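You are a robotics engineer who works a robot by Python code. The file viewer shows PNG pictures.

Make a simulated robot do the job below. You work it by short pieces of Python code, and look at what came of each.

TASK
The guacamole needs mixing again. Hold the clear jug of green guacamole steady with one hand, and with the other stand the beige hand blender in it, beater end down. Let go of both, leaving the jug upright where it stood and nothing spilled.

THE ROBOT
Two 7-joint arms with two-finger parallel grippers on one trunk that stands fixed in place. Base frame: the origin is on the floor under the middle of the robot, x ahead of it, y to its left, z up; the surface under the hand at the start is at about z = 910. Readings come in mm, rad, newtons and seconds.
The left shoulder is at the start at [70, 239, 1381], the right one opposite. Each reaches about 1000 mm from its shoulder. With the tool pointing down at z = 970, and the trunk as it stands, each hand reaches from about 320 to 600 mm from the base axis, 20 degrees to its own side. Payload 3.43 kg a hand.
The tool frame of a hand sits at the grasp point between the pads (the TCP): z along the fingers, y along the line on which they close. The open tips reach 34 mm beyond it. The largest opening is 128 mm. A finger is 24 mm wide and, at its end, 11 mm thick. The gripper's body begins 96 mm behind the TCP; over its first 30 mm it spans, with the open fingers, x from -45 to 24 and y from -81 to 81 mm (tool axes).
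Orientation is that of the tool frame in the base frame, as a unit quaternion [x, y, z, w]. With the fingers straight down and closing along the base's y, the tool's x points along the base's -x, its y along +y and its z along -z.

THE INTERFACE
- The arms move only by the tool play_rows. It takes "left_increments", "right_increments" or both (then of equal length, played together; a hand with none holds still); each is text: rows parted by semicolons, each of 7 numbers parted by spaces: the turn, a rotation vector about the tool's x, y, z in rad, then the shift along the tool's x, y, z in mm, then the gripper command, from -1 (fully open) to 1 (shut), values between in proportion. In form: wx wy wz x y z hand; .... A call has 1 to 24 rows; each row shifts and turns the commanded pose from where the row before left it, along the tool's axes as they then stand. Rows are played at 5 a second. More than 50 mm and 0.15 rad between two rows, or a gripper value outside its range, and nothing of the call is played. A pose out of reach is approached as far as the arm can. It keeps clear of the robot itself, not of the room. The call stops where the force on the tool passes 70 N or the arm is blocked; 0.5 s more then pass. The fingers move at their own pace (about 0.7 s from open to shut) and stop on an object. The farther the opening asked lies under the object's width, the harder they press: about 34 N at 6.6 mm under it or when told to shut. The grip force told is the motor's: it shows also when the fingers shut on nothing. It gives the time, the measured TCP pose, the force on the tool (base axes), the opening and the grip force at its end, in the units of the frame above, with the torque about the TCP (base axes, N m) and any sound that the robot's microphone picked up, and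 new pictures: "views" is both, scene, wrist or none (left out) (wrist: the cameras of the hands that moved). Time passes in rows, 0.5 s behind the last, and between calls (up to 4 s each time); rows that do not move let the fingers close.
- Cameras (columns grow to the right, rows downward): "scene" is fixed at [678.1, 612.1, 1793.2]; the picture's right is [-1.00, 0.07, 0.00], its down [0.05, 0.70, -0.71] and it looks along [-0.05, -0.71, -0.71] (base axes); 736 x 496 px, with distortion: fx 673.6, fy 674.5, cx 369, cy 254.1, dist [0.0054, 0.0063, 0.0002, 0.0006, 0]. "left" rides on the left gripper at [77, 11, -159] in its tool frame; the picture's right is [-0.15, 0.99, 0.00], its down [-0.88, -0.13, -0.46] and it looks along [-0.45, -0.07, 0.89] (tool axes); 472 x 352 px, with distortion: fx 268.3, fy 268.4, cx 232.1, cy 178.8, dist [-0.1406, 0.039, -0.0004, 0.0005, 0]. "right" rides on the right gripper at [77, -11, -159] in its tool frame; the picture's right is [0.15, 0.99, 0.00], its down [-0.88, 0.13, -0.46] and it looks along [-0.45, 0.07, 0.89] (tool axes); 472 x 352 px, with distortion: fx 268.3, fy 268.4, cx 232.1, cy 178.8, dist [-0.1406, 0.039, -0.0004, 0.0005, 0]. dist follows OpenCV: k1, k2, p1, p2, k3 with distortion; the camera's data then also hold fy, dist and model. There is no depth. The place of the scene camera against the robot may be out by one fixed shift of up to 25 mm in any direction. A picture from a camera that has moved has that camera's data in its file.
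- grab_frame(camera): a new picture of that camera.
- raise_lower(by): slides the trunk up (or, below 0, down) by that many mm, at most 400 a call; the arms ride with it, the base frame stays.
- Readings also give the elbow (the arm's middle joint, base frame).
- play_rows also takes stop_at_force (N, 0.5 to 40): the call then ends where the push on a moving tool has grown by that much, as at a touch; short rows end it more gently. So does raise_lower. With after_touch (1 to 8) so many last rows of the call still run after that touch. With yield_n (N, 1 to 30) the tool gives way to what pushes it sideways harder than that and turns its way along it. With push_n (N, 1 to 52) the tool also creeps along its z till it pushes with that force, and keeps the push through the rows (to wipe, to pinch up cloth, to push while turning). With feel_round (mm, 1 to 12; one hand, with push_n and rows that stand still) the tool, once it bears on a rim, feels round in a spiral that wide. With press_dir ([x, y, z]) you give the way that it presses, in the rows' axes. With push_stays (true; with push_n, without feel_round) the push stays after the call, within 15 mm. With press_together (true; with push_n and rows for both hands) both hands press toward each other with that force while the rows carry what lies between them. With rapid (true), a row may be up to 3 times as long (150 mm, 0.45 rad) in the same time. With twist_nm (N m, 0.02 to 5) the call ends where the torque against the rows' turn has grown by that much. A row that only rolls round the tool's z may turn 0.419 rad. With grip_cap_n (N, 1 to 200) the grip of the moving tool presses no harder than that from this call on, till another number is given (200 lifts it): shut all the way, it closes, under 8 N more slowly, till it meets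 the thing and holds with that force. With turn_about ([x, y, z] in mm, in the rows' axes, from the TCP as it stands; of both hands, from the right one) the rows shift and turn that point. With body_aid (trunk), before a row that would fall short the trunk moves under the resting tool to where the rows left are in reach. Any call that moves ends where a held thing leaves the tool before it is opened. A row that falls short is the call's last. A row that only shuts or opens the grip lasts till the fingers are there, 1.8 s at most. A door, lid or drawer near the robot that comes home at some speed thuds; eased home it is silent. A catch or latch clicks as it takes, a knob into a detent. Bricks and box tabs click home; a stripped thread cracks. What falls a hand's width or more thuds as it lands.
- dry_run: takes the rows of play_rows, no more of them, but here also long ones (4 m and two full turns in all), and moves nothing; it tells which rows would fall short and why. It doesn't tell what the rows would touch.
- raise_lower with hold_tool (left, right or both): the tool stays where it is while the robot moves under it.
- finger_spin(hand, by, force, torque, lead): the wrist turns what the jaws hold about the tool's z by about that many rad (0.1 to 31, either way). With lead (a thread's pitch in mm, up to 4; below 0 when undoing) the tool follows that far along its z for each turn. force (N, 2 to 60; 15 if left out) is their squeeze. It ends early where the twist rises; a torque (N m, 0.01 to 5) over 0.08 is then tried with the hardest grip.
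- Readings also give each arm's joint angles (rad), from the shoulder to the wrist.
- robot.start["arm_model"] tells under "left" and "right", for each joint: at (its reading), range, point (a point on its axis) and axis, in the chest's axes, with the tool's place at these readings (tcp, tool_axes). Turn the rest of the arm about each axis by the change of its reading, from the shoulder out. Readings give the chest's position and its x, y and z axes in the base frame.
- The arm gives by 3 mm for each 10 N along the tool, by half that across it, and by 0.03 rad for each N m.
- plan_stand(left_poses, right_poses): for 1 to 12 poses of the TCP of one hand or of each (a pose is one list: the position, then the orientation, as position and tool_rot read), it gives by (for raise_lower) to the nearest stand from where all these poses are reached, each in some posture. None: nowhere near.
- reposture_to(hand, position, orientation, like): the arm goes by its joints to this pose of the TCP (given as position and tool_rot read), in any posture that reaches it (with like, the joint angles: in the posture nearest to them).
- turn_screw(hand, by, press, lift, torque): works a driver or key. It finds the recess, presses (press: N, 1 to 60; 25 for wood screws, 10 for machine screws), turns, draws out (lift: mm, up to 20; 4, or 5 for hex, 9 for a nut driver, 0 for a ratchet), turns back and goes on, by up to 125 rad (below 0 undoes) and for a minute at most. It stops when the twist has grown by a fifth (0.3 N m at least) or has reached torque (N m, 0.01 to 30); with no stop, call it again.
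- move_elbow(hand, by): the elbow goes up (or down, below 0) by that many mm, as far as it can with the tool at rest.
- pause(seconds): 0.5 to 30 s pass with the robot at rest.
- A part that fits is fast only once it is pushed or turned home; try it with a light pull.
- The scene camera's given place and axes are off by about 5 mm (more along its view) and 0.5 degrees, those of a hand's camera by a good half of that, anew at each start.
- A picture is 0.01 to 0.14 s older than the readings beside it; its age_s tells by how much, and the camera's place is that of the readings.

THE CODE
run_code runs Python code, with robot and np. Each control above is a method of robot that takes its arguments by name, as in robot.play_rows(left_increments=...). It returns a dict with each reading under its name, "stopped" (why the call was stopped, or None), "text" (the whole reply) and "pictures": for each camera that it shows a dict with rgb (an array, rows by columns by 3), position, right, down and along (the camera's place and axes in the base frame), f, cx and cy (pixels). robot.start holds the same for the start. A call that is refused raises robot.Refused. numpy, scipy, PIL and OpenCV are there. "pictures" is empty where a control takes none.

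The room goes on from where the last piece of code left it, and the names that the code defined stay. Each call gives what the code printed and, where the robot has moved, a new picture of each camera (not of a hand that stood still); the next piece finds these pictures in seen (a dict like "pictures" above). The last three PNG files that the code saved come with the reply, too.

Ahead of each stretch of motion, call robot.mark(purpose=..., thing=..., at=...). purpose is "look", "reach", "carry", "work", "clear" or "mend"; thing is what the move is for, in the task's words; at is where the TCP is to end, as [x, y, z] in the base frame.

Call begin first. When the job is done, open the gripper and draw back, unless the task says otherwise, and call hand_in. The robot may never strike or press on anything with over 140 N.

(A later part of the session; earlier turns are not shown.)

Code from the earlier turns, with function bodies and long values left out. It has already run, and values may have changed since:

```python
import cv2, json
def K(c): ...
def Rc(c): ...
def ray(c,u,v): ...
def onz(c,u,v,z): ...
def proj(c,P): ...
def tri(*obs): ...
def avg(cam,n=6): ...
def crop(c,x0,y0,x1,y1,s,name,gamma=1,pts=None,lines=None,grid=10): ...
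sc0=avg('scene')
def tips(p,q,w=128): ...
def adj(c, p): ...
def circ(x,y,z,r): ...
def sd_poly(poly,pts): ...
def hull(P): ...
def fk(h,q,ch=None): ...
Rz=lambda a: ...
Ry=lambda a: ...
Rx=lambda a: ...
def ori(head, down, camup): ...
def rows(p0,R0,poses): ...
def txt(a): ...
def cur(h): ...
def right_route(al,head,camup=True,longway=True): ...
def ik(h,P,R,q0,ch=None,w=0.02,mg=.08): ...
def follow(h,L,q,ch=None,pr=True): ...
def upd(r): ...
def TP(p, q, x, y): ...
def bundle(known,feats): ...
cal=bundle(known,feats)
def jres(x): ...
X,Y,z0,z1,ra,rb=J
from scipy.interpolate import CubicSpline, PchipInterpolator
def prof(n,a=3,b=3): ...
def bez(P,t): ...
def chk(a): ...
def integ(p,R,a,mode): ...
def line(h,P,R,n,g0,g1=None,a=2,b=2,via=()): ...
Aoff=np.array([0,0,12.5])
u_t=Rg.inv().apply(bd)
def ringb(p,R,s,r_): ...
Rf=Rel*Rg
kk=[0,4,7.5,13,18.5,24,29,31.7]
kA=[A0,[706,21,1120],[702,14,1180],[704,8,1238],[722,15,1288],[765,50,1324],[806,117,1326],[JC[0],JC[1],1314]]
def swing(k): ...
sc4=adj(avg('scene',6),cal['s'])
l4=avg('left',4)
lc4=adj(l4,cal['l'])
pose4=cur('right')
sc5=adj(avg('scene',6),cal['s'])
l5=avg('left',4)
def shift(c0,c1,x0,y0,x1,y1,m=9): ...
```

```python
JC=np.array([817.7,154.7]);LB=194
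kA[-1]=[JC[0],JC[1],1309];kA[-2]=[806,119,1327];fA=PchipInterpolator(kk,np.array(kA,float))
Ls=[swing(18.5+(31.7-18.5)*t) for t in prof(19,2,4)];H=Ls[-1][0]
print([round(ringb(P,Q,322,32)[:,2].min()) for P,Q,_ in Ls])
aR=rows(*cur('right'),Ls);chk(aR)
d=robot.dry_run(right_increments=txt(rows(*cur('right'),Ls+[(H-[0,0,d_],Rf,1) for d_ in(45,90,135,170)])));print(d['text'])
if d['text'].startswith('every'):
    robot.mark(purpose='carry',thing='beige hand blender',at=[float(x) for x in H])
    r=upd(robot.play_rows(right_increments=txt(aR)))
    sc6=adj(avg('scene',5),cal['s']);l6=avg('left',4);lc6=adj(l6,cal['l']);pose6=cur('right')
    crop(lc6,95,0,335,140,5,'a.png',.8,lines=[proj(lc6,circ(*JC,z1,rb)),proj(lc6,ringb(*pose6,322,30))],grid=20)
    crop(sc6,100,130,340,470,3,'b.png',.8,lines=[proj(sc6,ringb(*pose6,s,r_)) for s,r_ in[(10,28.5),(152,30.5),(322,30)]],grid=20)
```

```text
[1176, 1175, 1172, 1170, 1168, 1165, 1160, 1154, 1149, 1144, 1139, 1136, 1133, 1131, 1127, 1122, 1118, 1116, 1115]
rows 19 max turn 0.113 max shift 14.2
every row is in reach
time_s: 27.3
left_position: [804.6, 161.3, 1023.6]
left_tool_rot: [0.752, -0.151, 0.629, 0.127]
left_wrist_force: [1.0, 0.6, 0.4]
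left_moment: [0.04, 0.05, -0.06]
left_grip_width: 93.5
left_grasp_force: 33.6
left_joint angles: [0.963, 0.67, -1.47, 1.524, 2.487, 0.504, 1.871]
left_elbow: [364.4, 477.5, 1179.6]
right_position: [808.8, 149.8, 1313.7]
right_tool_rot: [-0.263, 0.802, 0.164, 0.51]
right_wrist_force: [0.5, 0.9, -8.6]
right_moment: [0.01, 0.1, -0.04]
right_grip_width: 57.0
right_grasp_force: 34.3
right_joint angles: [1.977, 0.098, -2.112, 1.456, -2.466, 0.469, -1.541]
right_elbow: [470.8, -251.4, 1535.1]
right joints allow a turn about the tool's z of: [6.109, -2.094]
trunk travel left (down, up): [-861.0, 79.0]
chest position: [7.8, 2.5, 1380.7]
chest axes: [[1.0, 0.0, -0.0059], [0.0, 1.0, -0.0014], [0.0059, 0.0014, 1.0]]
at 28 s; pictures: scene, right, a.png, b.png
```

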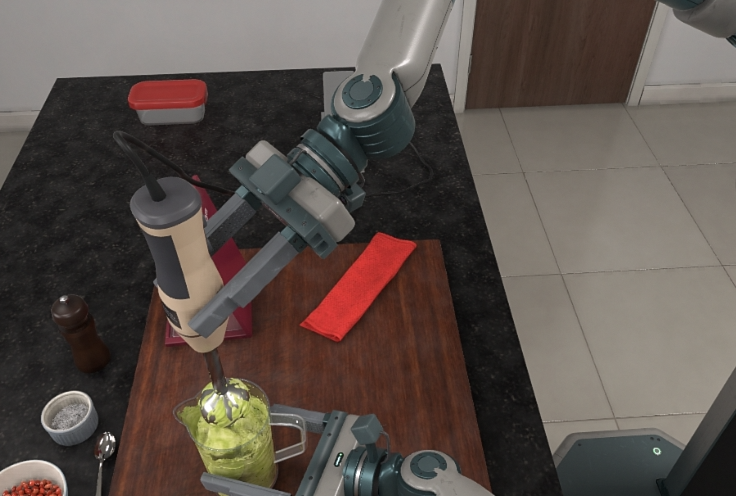

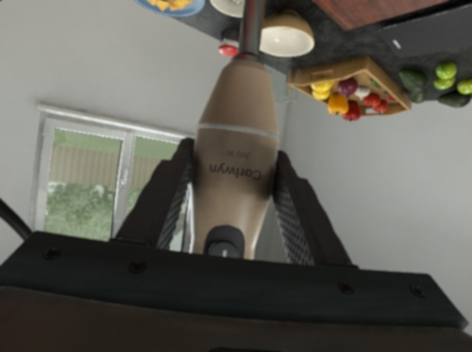

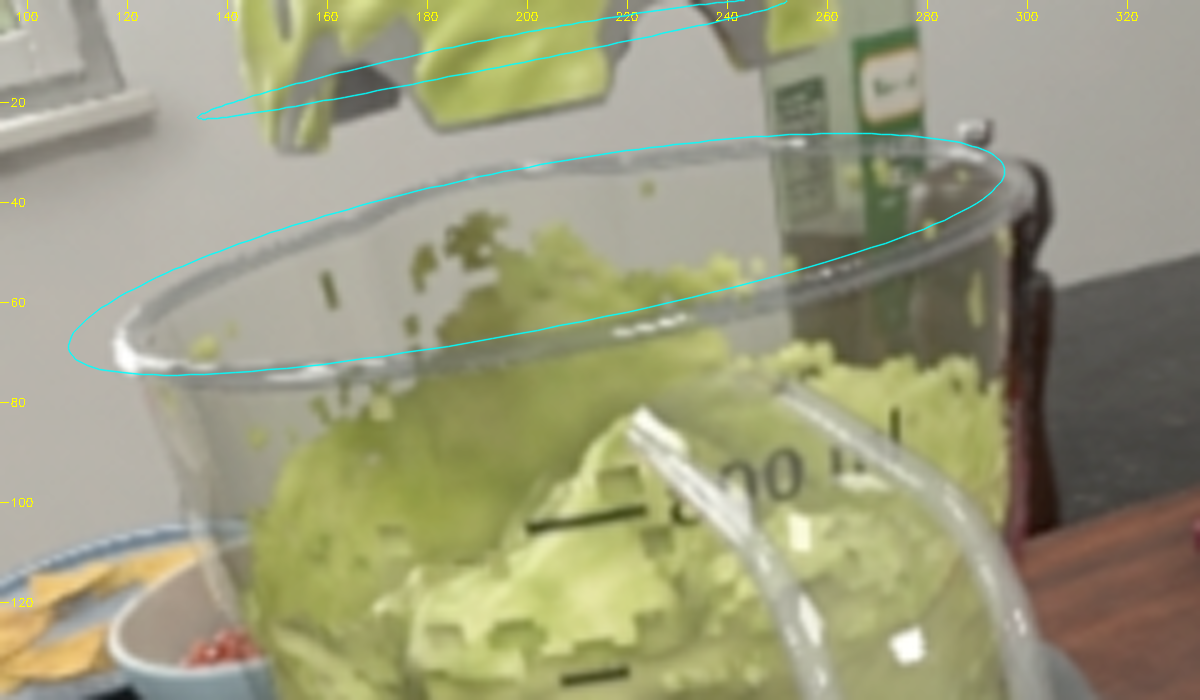

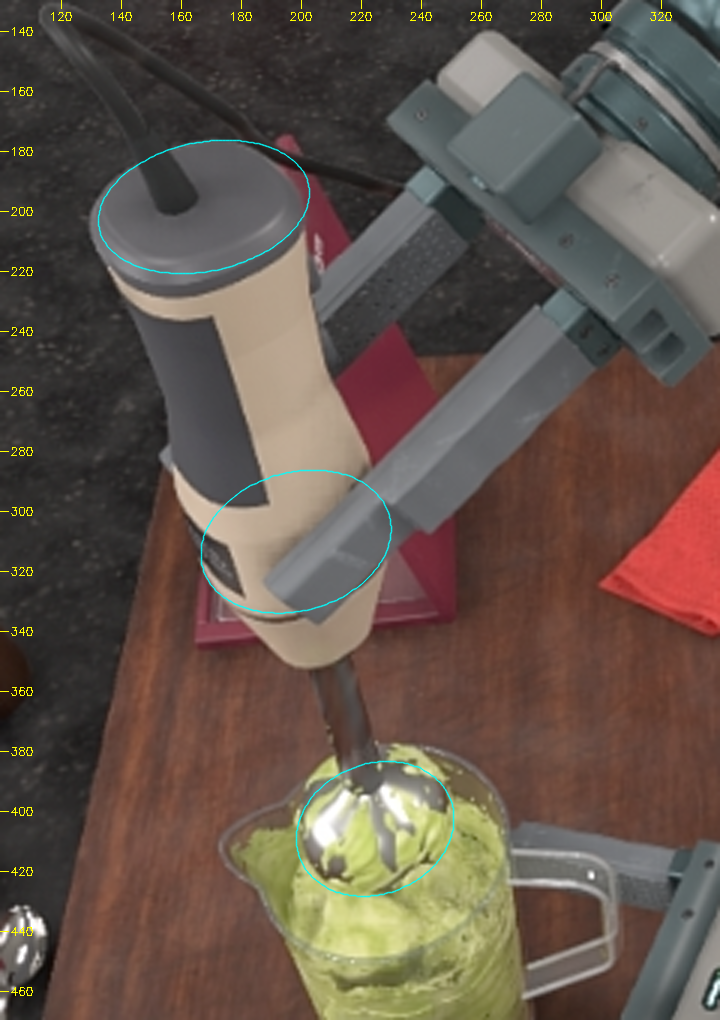

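```python
P=H-[0,0,143]
a=line('right',P,Rf,20,1,a=2,b=3);chk(a)
robot.mark(purpose='carry',thing='beige hand blender',at=[float(H[0]),float(H[1]),float(H[2]-157)])
r=upd(robot.play_rows(right_increments=txt(a)))
l7=avg('left',3);crop(l7,60,0,400,260,3,'a.png',.8,grid=20)
sc7=avg('scene',3);crop(sc7,130,180,490,496,3,'b.png',.7,grid=20)
```

```text
rows 20 max turn 0.0 max shift 8.1
time_s: 31.9
left_position: [804.6, 161.3, 1023.6]
left_tool_rot: [0.752, -0.151, 0.629, 0.127]
left_wrist_force: [-0.1, -0.6, 0.9]
left_moment: [0.09, -0.06, 0.05]
left_grip_width: 93.5
left_grasp_force: 33.5
left_joint angles: [0.965, 0.67, -1.47, 1.527, 2.491, 0.504, 1.868]
left_elbow: [364.4, 477.5, 1179.6]
right_position: [808.2, 147.5, 1171.6]
right_tool_rot: [-0.26, 0.803, 0.167, 0.51]
right_wrist_force: [-0.1, 0.2, -9.1]
right_moment: [0.03, 0.08, -0.05]
right_grip_width: 57.0
right_grasp_force: 34.2
right_joint angles: [1.641, 0.136, -1.981, 1.426, -2.794, 0.569, -1.527]
right_elbow: [499.0, -265.6, 1399.4]
right joints allow a turn about the tool's z of: [6.109, -1.745]
trunk travel left (down, up): [-861.0, 79.0]
chest position: [7.2, 1.8, 1379.2]
chest axes: [[1.0, 0.0, -0.0059], [0.0, 1.0, -0.0013], [0.0059, 0.0013, 1.0]]
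at 32 s; pictures: scene, right, a.png, b.png
```

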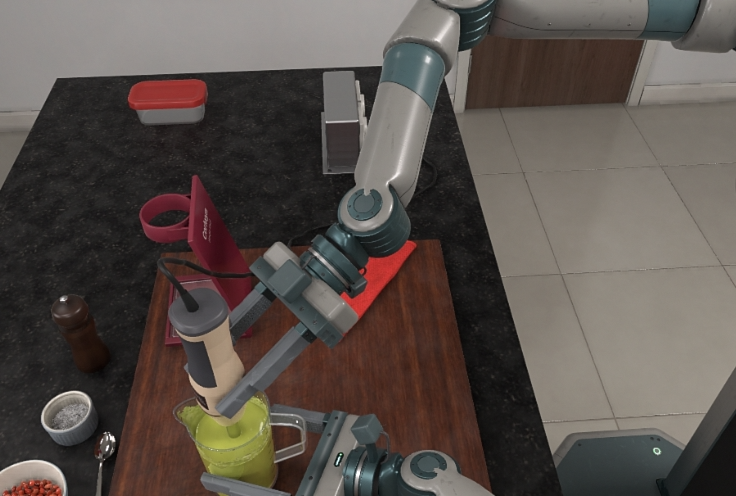

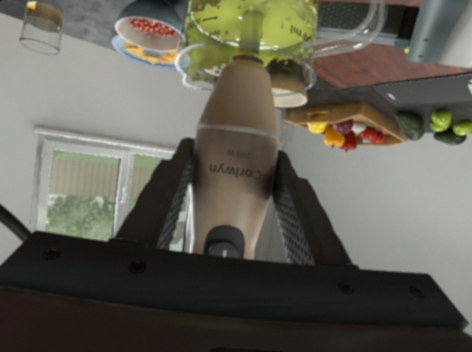

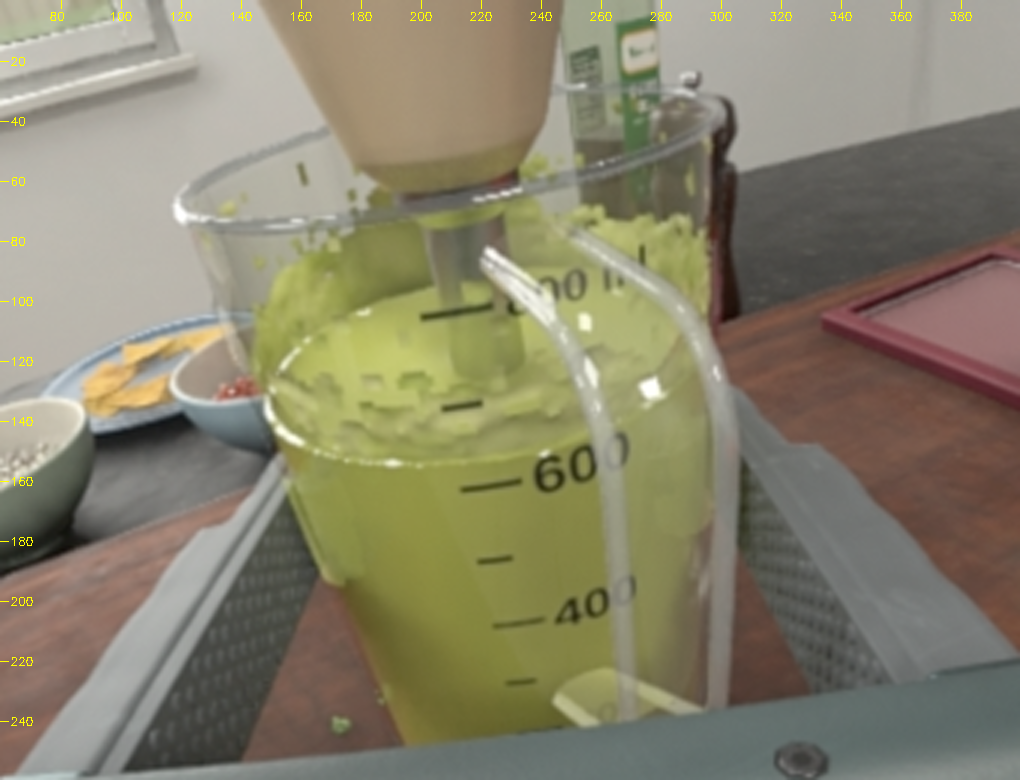

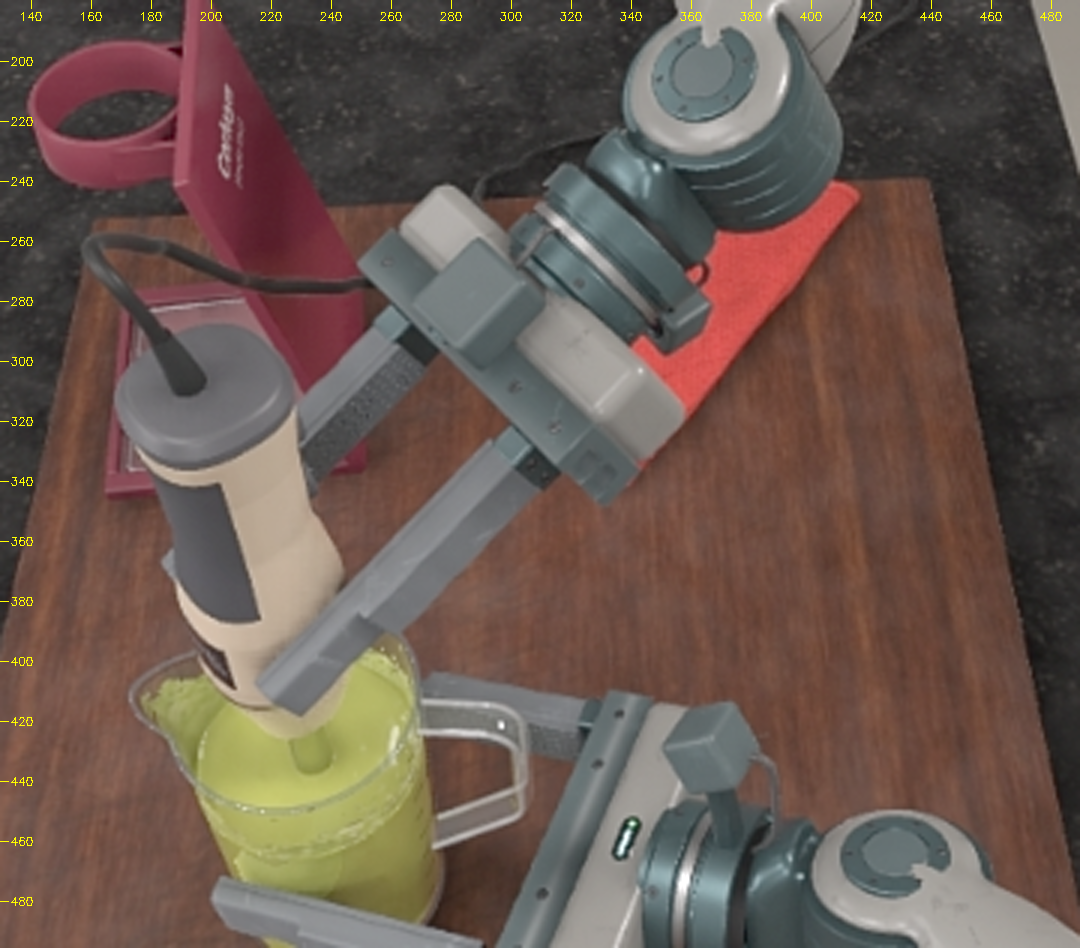

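```python
p,R=cur('right')
a=rows(p,R,[(p-[0,0,1.3*i],R,1) for i in range(1,21)])
r=upd(robot.play_rows(right_increments=txt(a),stop_at_force=5))
p,R=cur('right');print('axis',R.apply(u_t),'bell',p+R.apply(Aoff+LB*u_t))
```

```text
time_s: 36.0
left_position: [804.6, 161.3, 1023.6]
left_tool_rot: [0.752, -0.151, 0.629, 0.128]
left_wrist_force: [1.4, 0.3, -0.5]
left_moment: [0.07, 0.02, 0.14]
left_grip_width: 93.5
left_grasp_force: 33.2
left_joint angles: [0.963, 0.67, -1.47, 1.524, 2.491, 0.503, 1.869]
left_elbow: [364.4, 477.5, 1179.6]
right_position: [808.6, 147.7, 1155.2]
right_tool_rot: [-0.261, 0.802, 0.167, 0.511]
right_wrist_force: [-0.4, -1.0, -4.0]
right_moment: [-0.06, 0.03, -0.06]
right_grip_width: 57.0
right_grasp_force: 33.9
right_joint angles: [1.604, 0.134, -1.97, 1.41, -2.834, 0.571, -1.525]
right_elbow: [498.6, -267.3, 1381.9]
right joints allow a turn about the tool's z of: [6.109, -1.571]
trunk travel left (down, up): [-860.0, 80.0]
chest position: [6.7, 1.7, 1379.1]
chest axes: [[1.0, 0.0, -0.0055], [0.0, 1.0, -0.0013], [0.0055, 0.0013, 1.0]]
stopped in row 16 (right hand): the force on the tool changed by as much as was asked; the commanded pose now lies on the row's line, as far along as the tool got
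axis [-0.     0.001 -1.   ] bell [817.701 154.613 955.923]
at 37 s; pictures: scene, right
```

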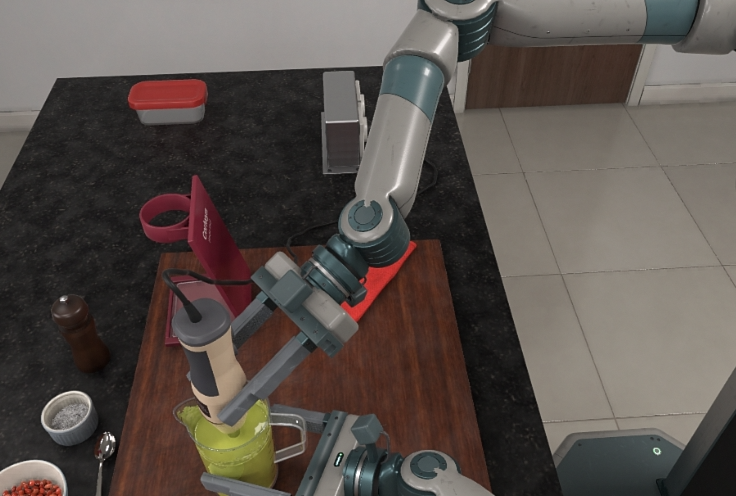

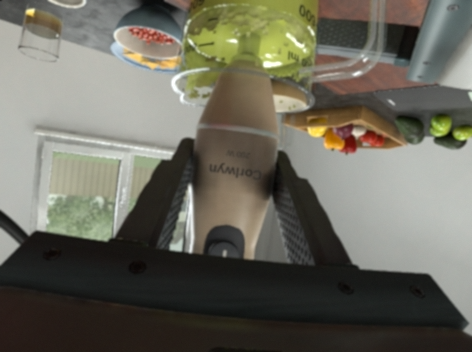

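```python
sc8=avg('scene',3)
p,R=cur('right');RB=p-R.apply([0,0,130])+np.array([-25,0,25])
robot.mark(purpose='clear',thing='beige hand blender',at=[float(x) for x in RB])
a=rows(p,R,[(p-[0,0,.6],R,g) for g in(.16,.08,.02,-.06,-.16,-.28)])
r=upd(robot.play_rows(right_increments=txt(a)))
sc9=avg('scene',3);crop(sc9,130,180,490,496,3,'b.png',.7,grid=20);print(shift(sc8,sc9,170,295,225,350))
```

```text
time_s: 38.9
left_position: [804.5, 161.3, 1023.6]
left_tool_rot: [0.751, -0.152, 0.629, 0.128]
left_wrist_force: [1.0, 0.3, 0.0]
left_mean force: [1.1, 0.49, 0.11]
left_moment: [0.04, -0.01, -0.02]
left_grip_width: 93.5
left_grasp_force: 34.0
left_joint angles: [0.963, 0.67, -1.47, 1.522, 2.491, 0.501, 1.869]
left_elbow: [364.4, 477.5, 1179.6]
right_position: [809.2, 146.7, 1155.6]
right_tool_rot: [-0.261, 0.803, 0.166, 0.51]
right_wrist_force: [0.0, -0.1, 0.8]
right_mean force: [-0.01, -0.06, -0.04]
right_moment: [0.0, 0.0, 0.0]
right_grip_width: 81.7
right_grasp_force: 0.1
right_joint angles: [1.604, 0.131, -1.972, 1.405, -2.827, 0.567, -1.529]
right_elbow: [498.9, -263.9, 1381.8]
right joints allow a turn about the tool's z of: [6.109, -1.571]
trunk travel left (down, up): [-860.0, 80.0]
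chest position: [7.6, 0.9, 1379.9]
chest axes: [[1.0, 0.0, -0.0051], [0.0, 1.0, -0.0013], [0.0051, 0.0013, 1.0]]
[ 1.75  -1.15   0.956]
at 39 s; pictures: scene, right, b.png
```

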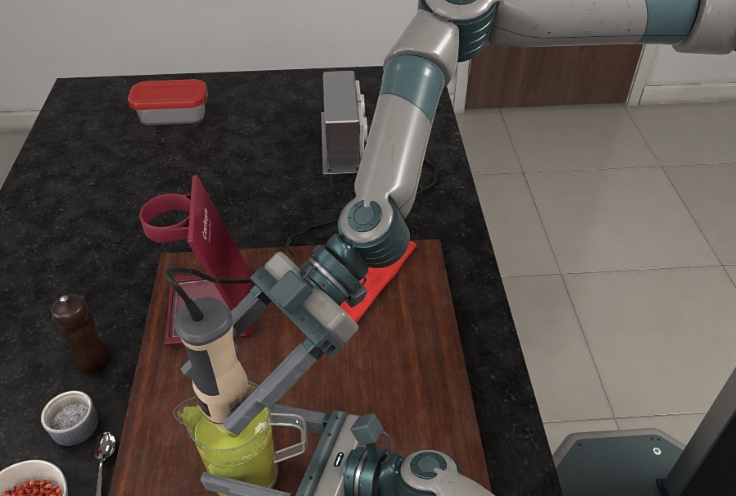

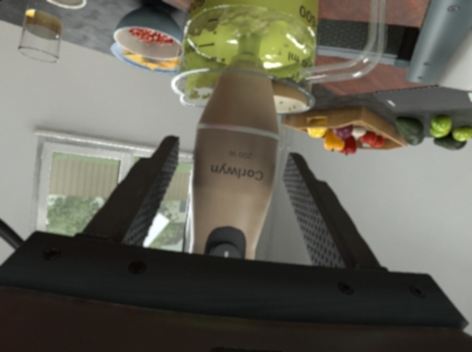

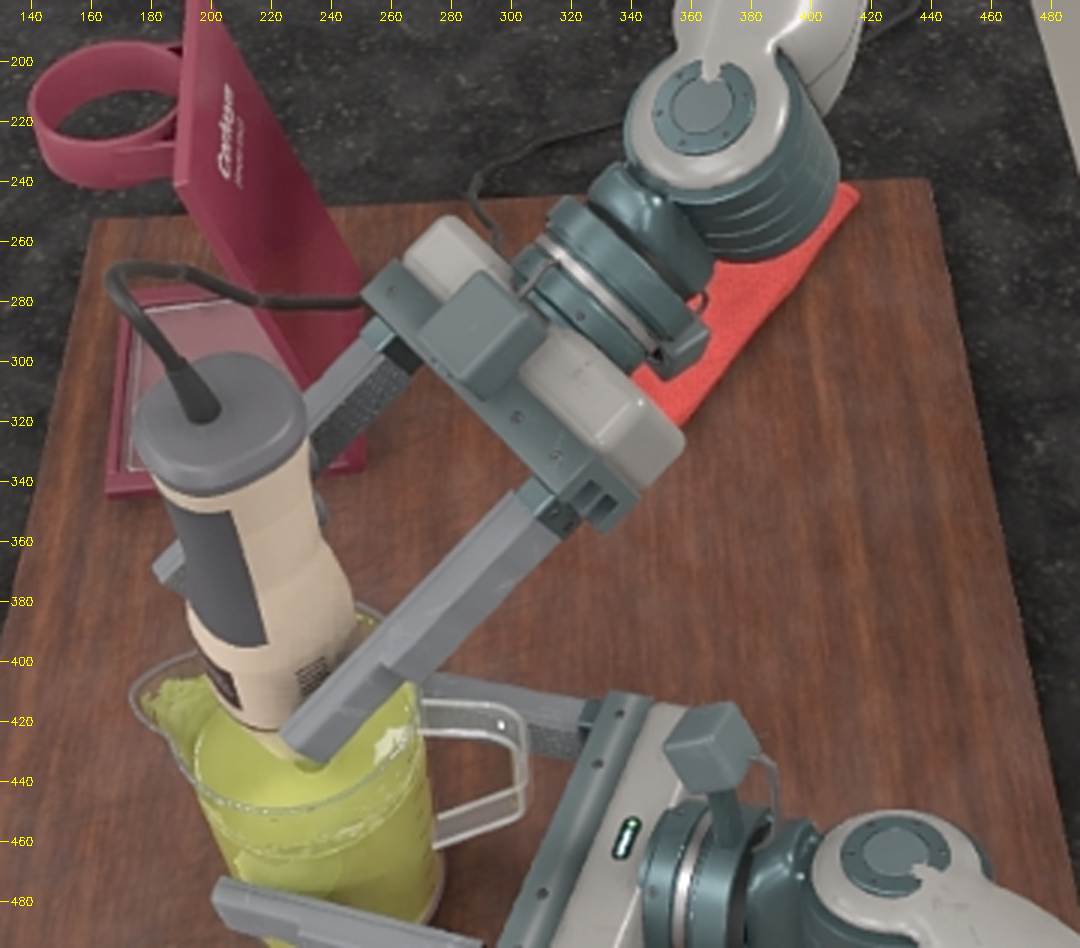

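```python
p,R=cur('right');RB=p-R.apply([0,0,190])+np.array([-30,5,5])
Lr=[(bez([p,p-R.apply([0,0,80]),p-R.apply([0,0,150]),RB],t),R,-.28-.72*max(0,(t-.7)/.3)) for t in prof(12,3,2)]
a=rows(p,R,Lr);a[:,6]=a[:,6].clip(-1,1);chk(a);d=robot.dry_run(right_increments=txt(a));print(d['text'],RB)
if d['text'].startswith('every'):
    robot.mark(purpose='clear',thing='beige hand blender',at=[float(x) for x in RB])
    r=upd(robot.play_rows(right_increments=txt(a)))
    sc10=avg('scene',3);print(shift(sc9,sc10,170,295,225,350))
```

```text
rows 12 max turn 0.0 max shift 24.0
every row is in reach [ 640.124   50.524 1241.355]
time_s: 41.8
left_position: [804.5, 161.2, 1023.6]
left_tool_rot: [0.751, -0.152, 0.629, 0.128]
left_wrist_force: [2.0, 2.2, 0.9]
left_moment: [0.07, -0.01, -0.01]
left_grip_width: 93.5
left_grasp_force: 33.4
left_joint angles: [0.967, 0.672, -1.471, 1.524, 2.494, 0.501, 1.868]
left_elbow: [365.1, 478.6, 1178.0]
right_position: [638.0, 52.2, 1240.6]
right_tool_rot: [-0.261, 0.803, 0.165, 0.51]
right_wrist_force: [-0.5, -0.9, -0.1]
right_moment: [-0.03, -0.01, 0.02]
right_grip_width: 128.0
right_grasp_force: 0.1
right_joint angles: [1.782, 0.443, -1.932, 2.166, -2.819, 0.984, -1.456]
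right_elbow: [464.2, -395.1, 1451.4]
right joints allow a turn about the tool's z of: [5.934, -1.571]
trunk travel left (down, up): [-860.0, 80.0]
chest position: [6.4, 1.3, 1377.6]
chest axes: [[1.0, 0.0, -0.0047], [0.0, 1.0, -0.0009], [0.0047, 0.0009, 1.0]]
[ 0.05  -0.05   0.998]
at 42 s; pictures: scene, right
```

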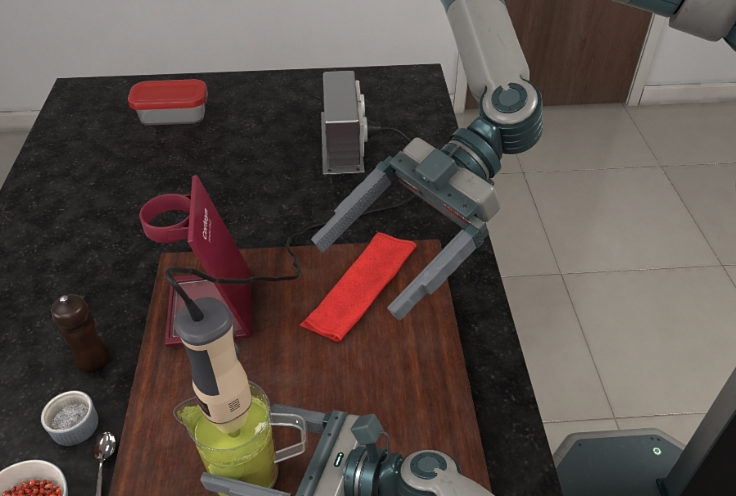

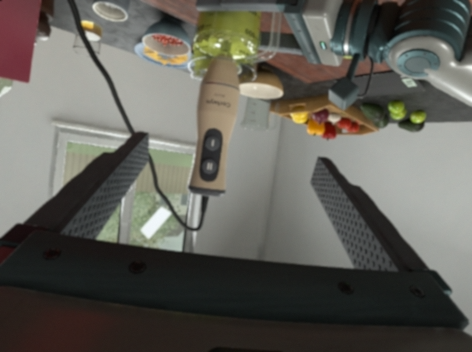

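```python
p,R=cur('left');LBk=p-R.apply([0,0,190])+np.array([0,0,15])
Lr=[(p,R,g) for g in(-.44,-.54,-.72,-.92,-1)]+[(bez([p,p-R.apply([0,0,110]),LBk],t),R,-1) for t in prof(12,3,2)]
a=rows(p,R,Lr);chk(a);d=robot.dry_run(left_increments=txt(a));print(d['text'],LBk)
if d['text'].startswith('every'):
    robot.mark(purpose='clear',thing='clear jug of green guacamole',at=[float(x) for x in LBk])
    r=upd(robot.play_rows(left_increments=txt(a)))
    sc11=avg('scene',3);print(shift(sc9,sc11,170,295,225,350))
```

```text
rows 17 max turn 0.0 max shift 22.0
every row is in reach [ 632.239  234.123 1071.894]
time_s: 46.4
left_position: [631.8, 232.9, 1072.4]
left_tool_rot: [0.752, -0.15, 0.629, 0.129]
left_wrist_force: [0.2, 0.1, 0.9]
left_moment: [0.02, 0.0, -0.02]
left_grip_width: 127.8
left_grasp_force: 0.0
left_joint angles: [0.845, 1.059, -1.48, 2.107, 2.494, 0.703, 1.794]
left_elbow: [250.2, 597.8, 1225.1]
right_position: [637.9, 52.5, 1240.9]
right_tool_rot: [-0.261, 0.803, 0.165, 0.51]
right_wrist_force: [-0.5, -0.5, -0.1]
right_moment: [0.0, -0.02, -0.02]
right_grip_width: 128.0
right_grasp_force: 0.0
right_joint angles: [1.777, 0.442, -1.934, 2.162, -2.824, 0.981, -1.456]
right_elbow: [464.2, -395.1, 1451.4]
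left joints allow a turn about the tool's z of: [5.236, -1.745]
trunk travel left (down, up): [-860.0, 80.0]
chest position: [5.2, 1.4, 1380.0]
chest axes: [[1.0, 0.0, -0.0037], [0.0, 1.0, -0.001], [0.0037, 0.001, 1.0]]
[ 0.05  -0.05   0.999]
at 46 s; pictures: scene, left
```

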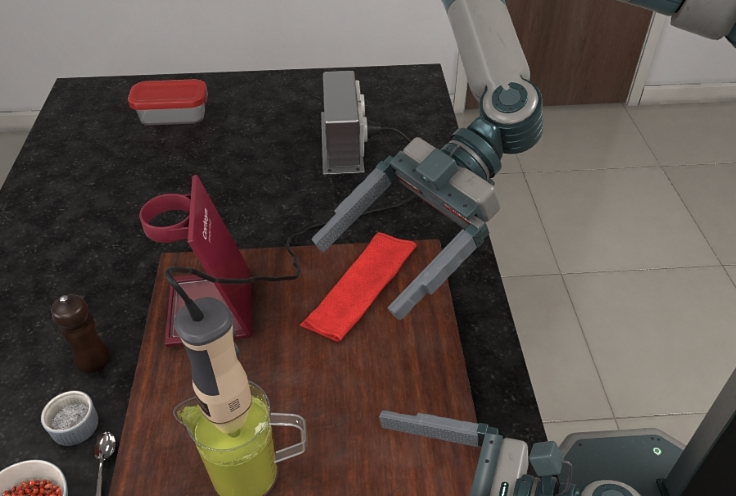

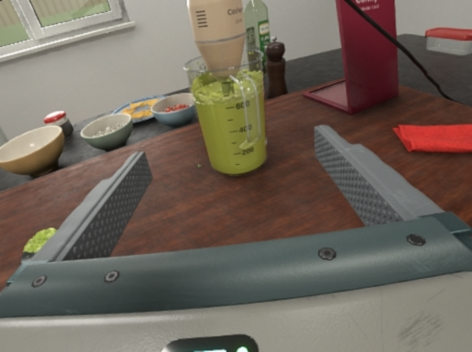

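```python
sc12=avg('scene',5);l12=avg('left',4)
print('blender',shift(sc11,sc12,170,295,225,350))
for n,b in dict(jug_handle=(280,410,310,465),cloth=(298,290,360,343),stand=(138,175,205,245),pepper=(50,292,110,372),box=(125,78,210,126),salt=(40,390,100,446)).items(): print(n,shift(sc0,sc12,*b))
crop(sc12,100,230,470,496,3,'a.png',.7,grid=0);crop(l12,130,0,472,220,4,'b.png',.8,grid=0)
```

```text
blender [-0.05 -0.05  1.  ]
jug_handle [ 1.55  -2.15   0.912]
cloth [0.05  0.05  0.999]
stand [0.05  0.05  0.963]
pepper [ 0.05  -0.05   0.997]
box [ 0.05  -0.05   0.998]
salt [-0.05   0.05   0.999]
at 46 s; pictures: a.png, b.png
```

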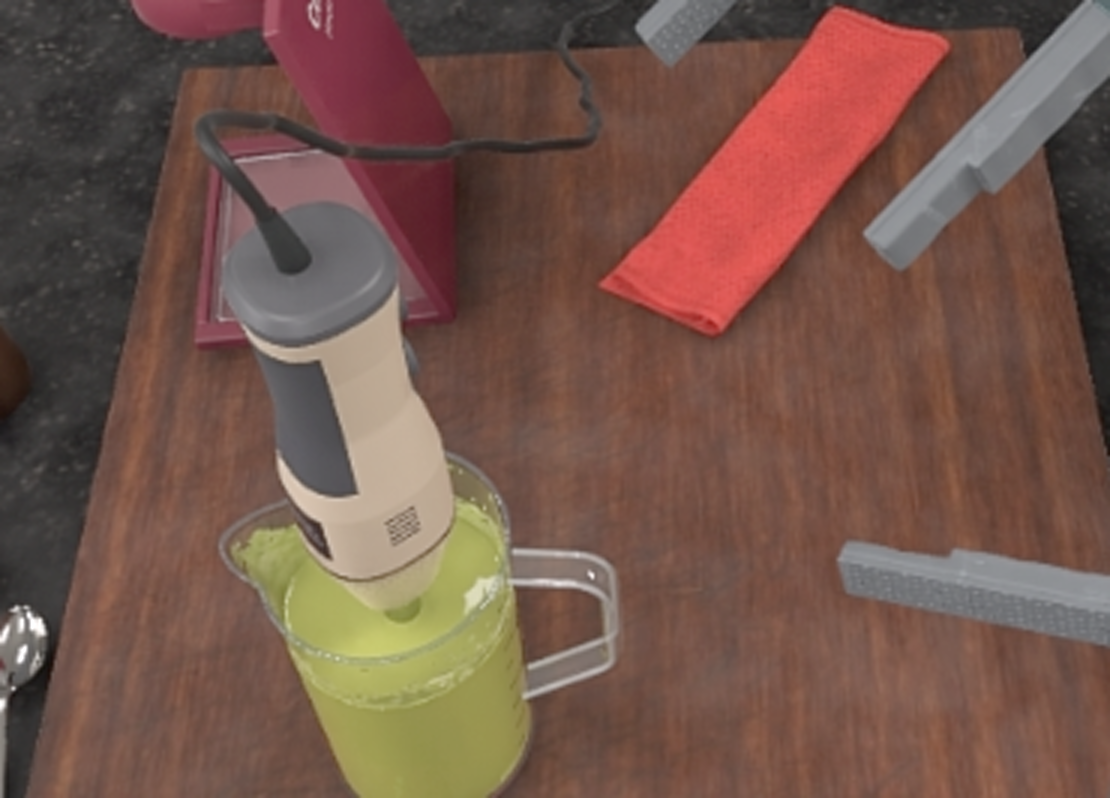

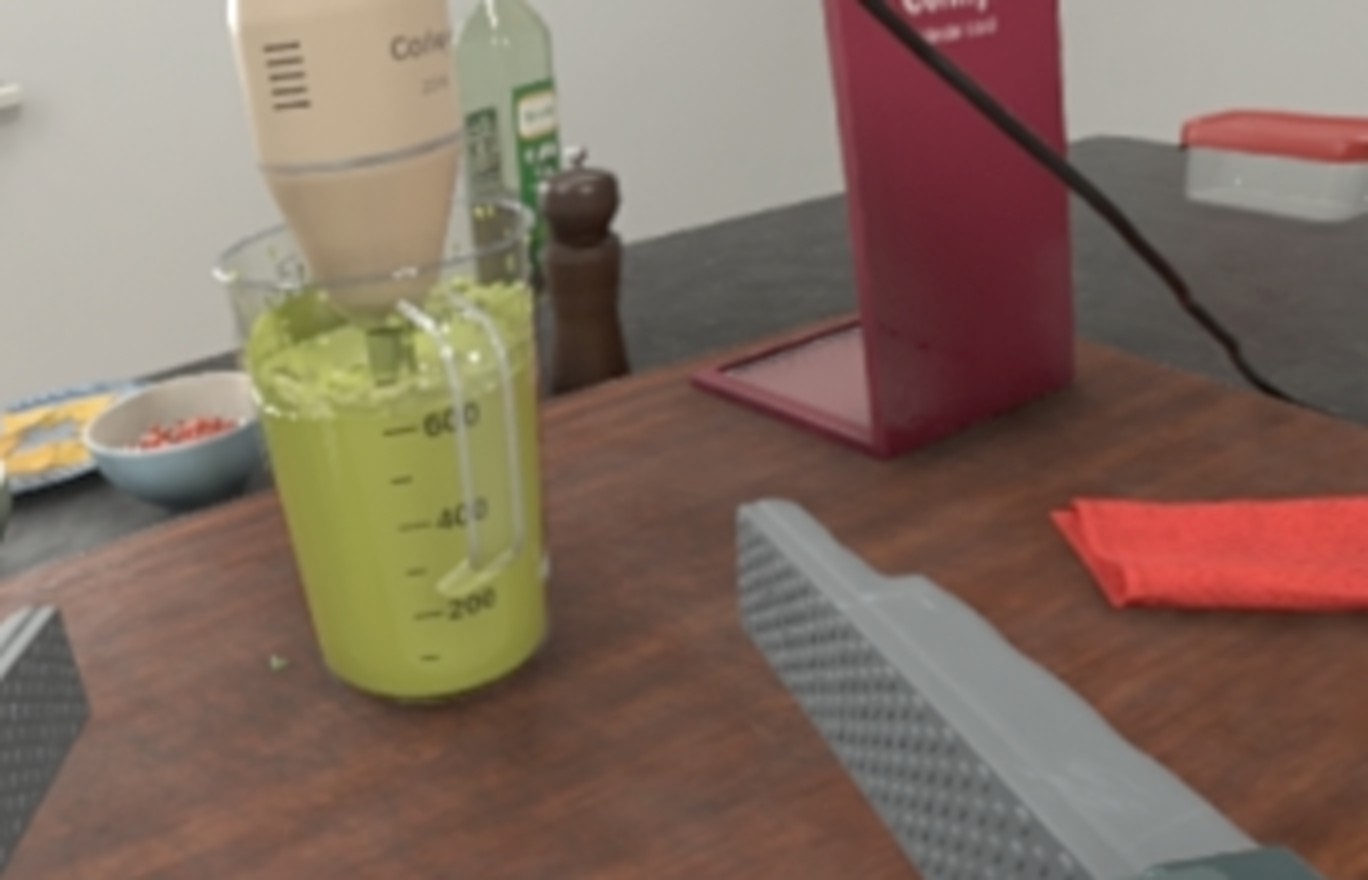

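Request:
hand_in()

```text
Handed in.
```

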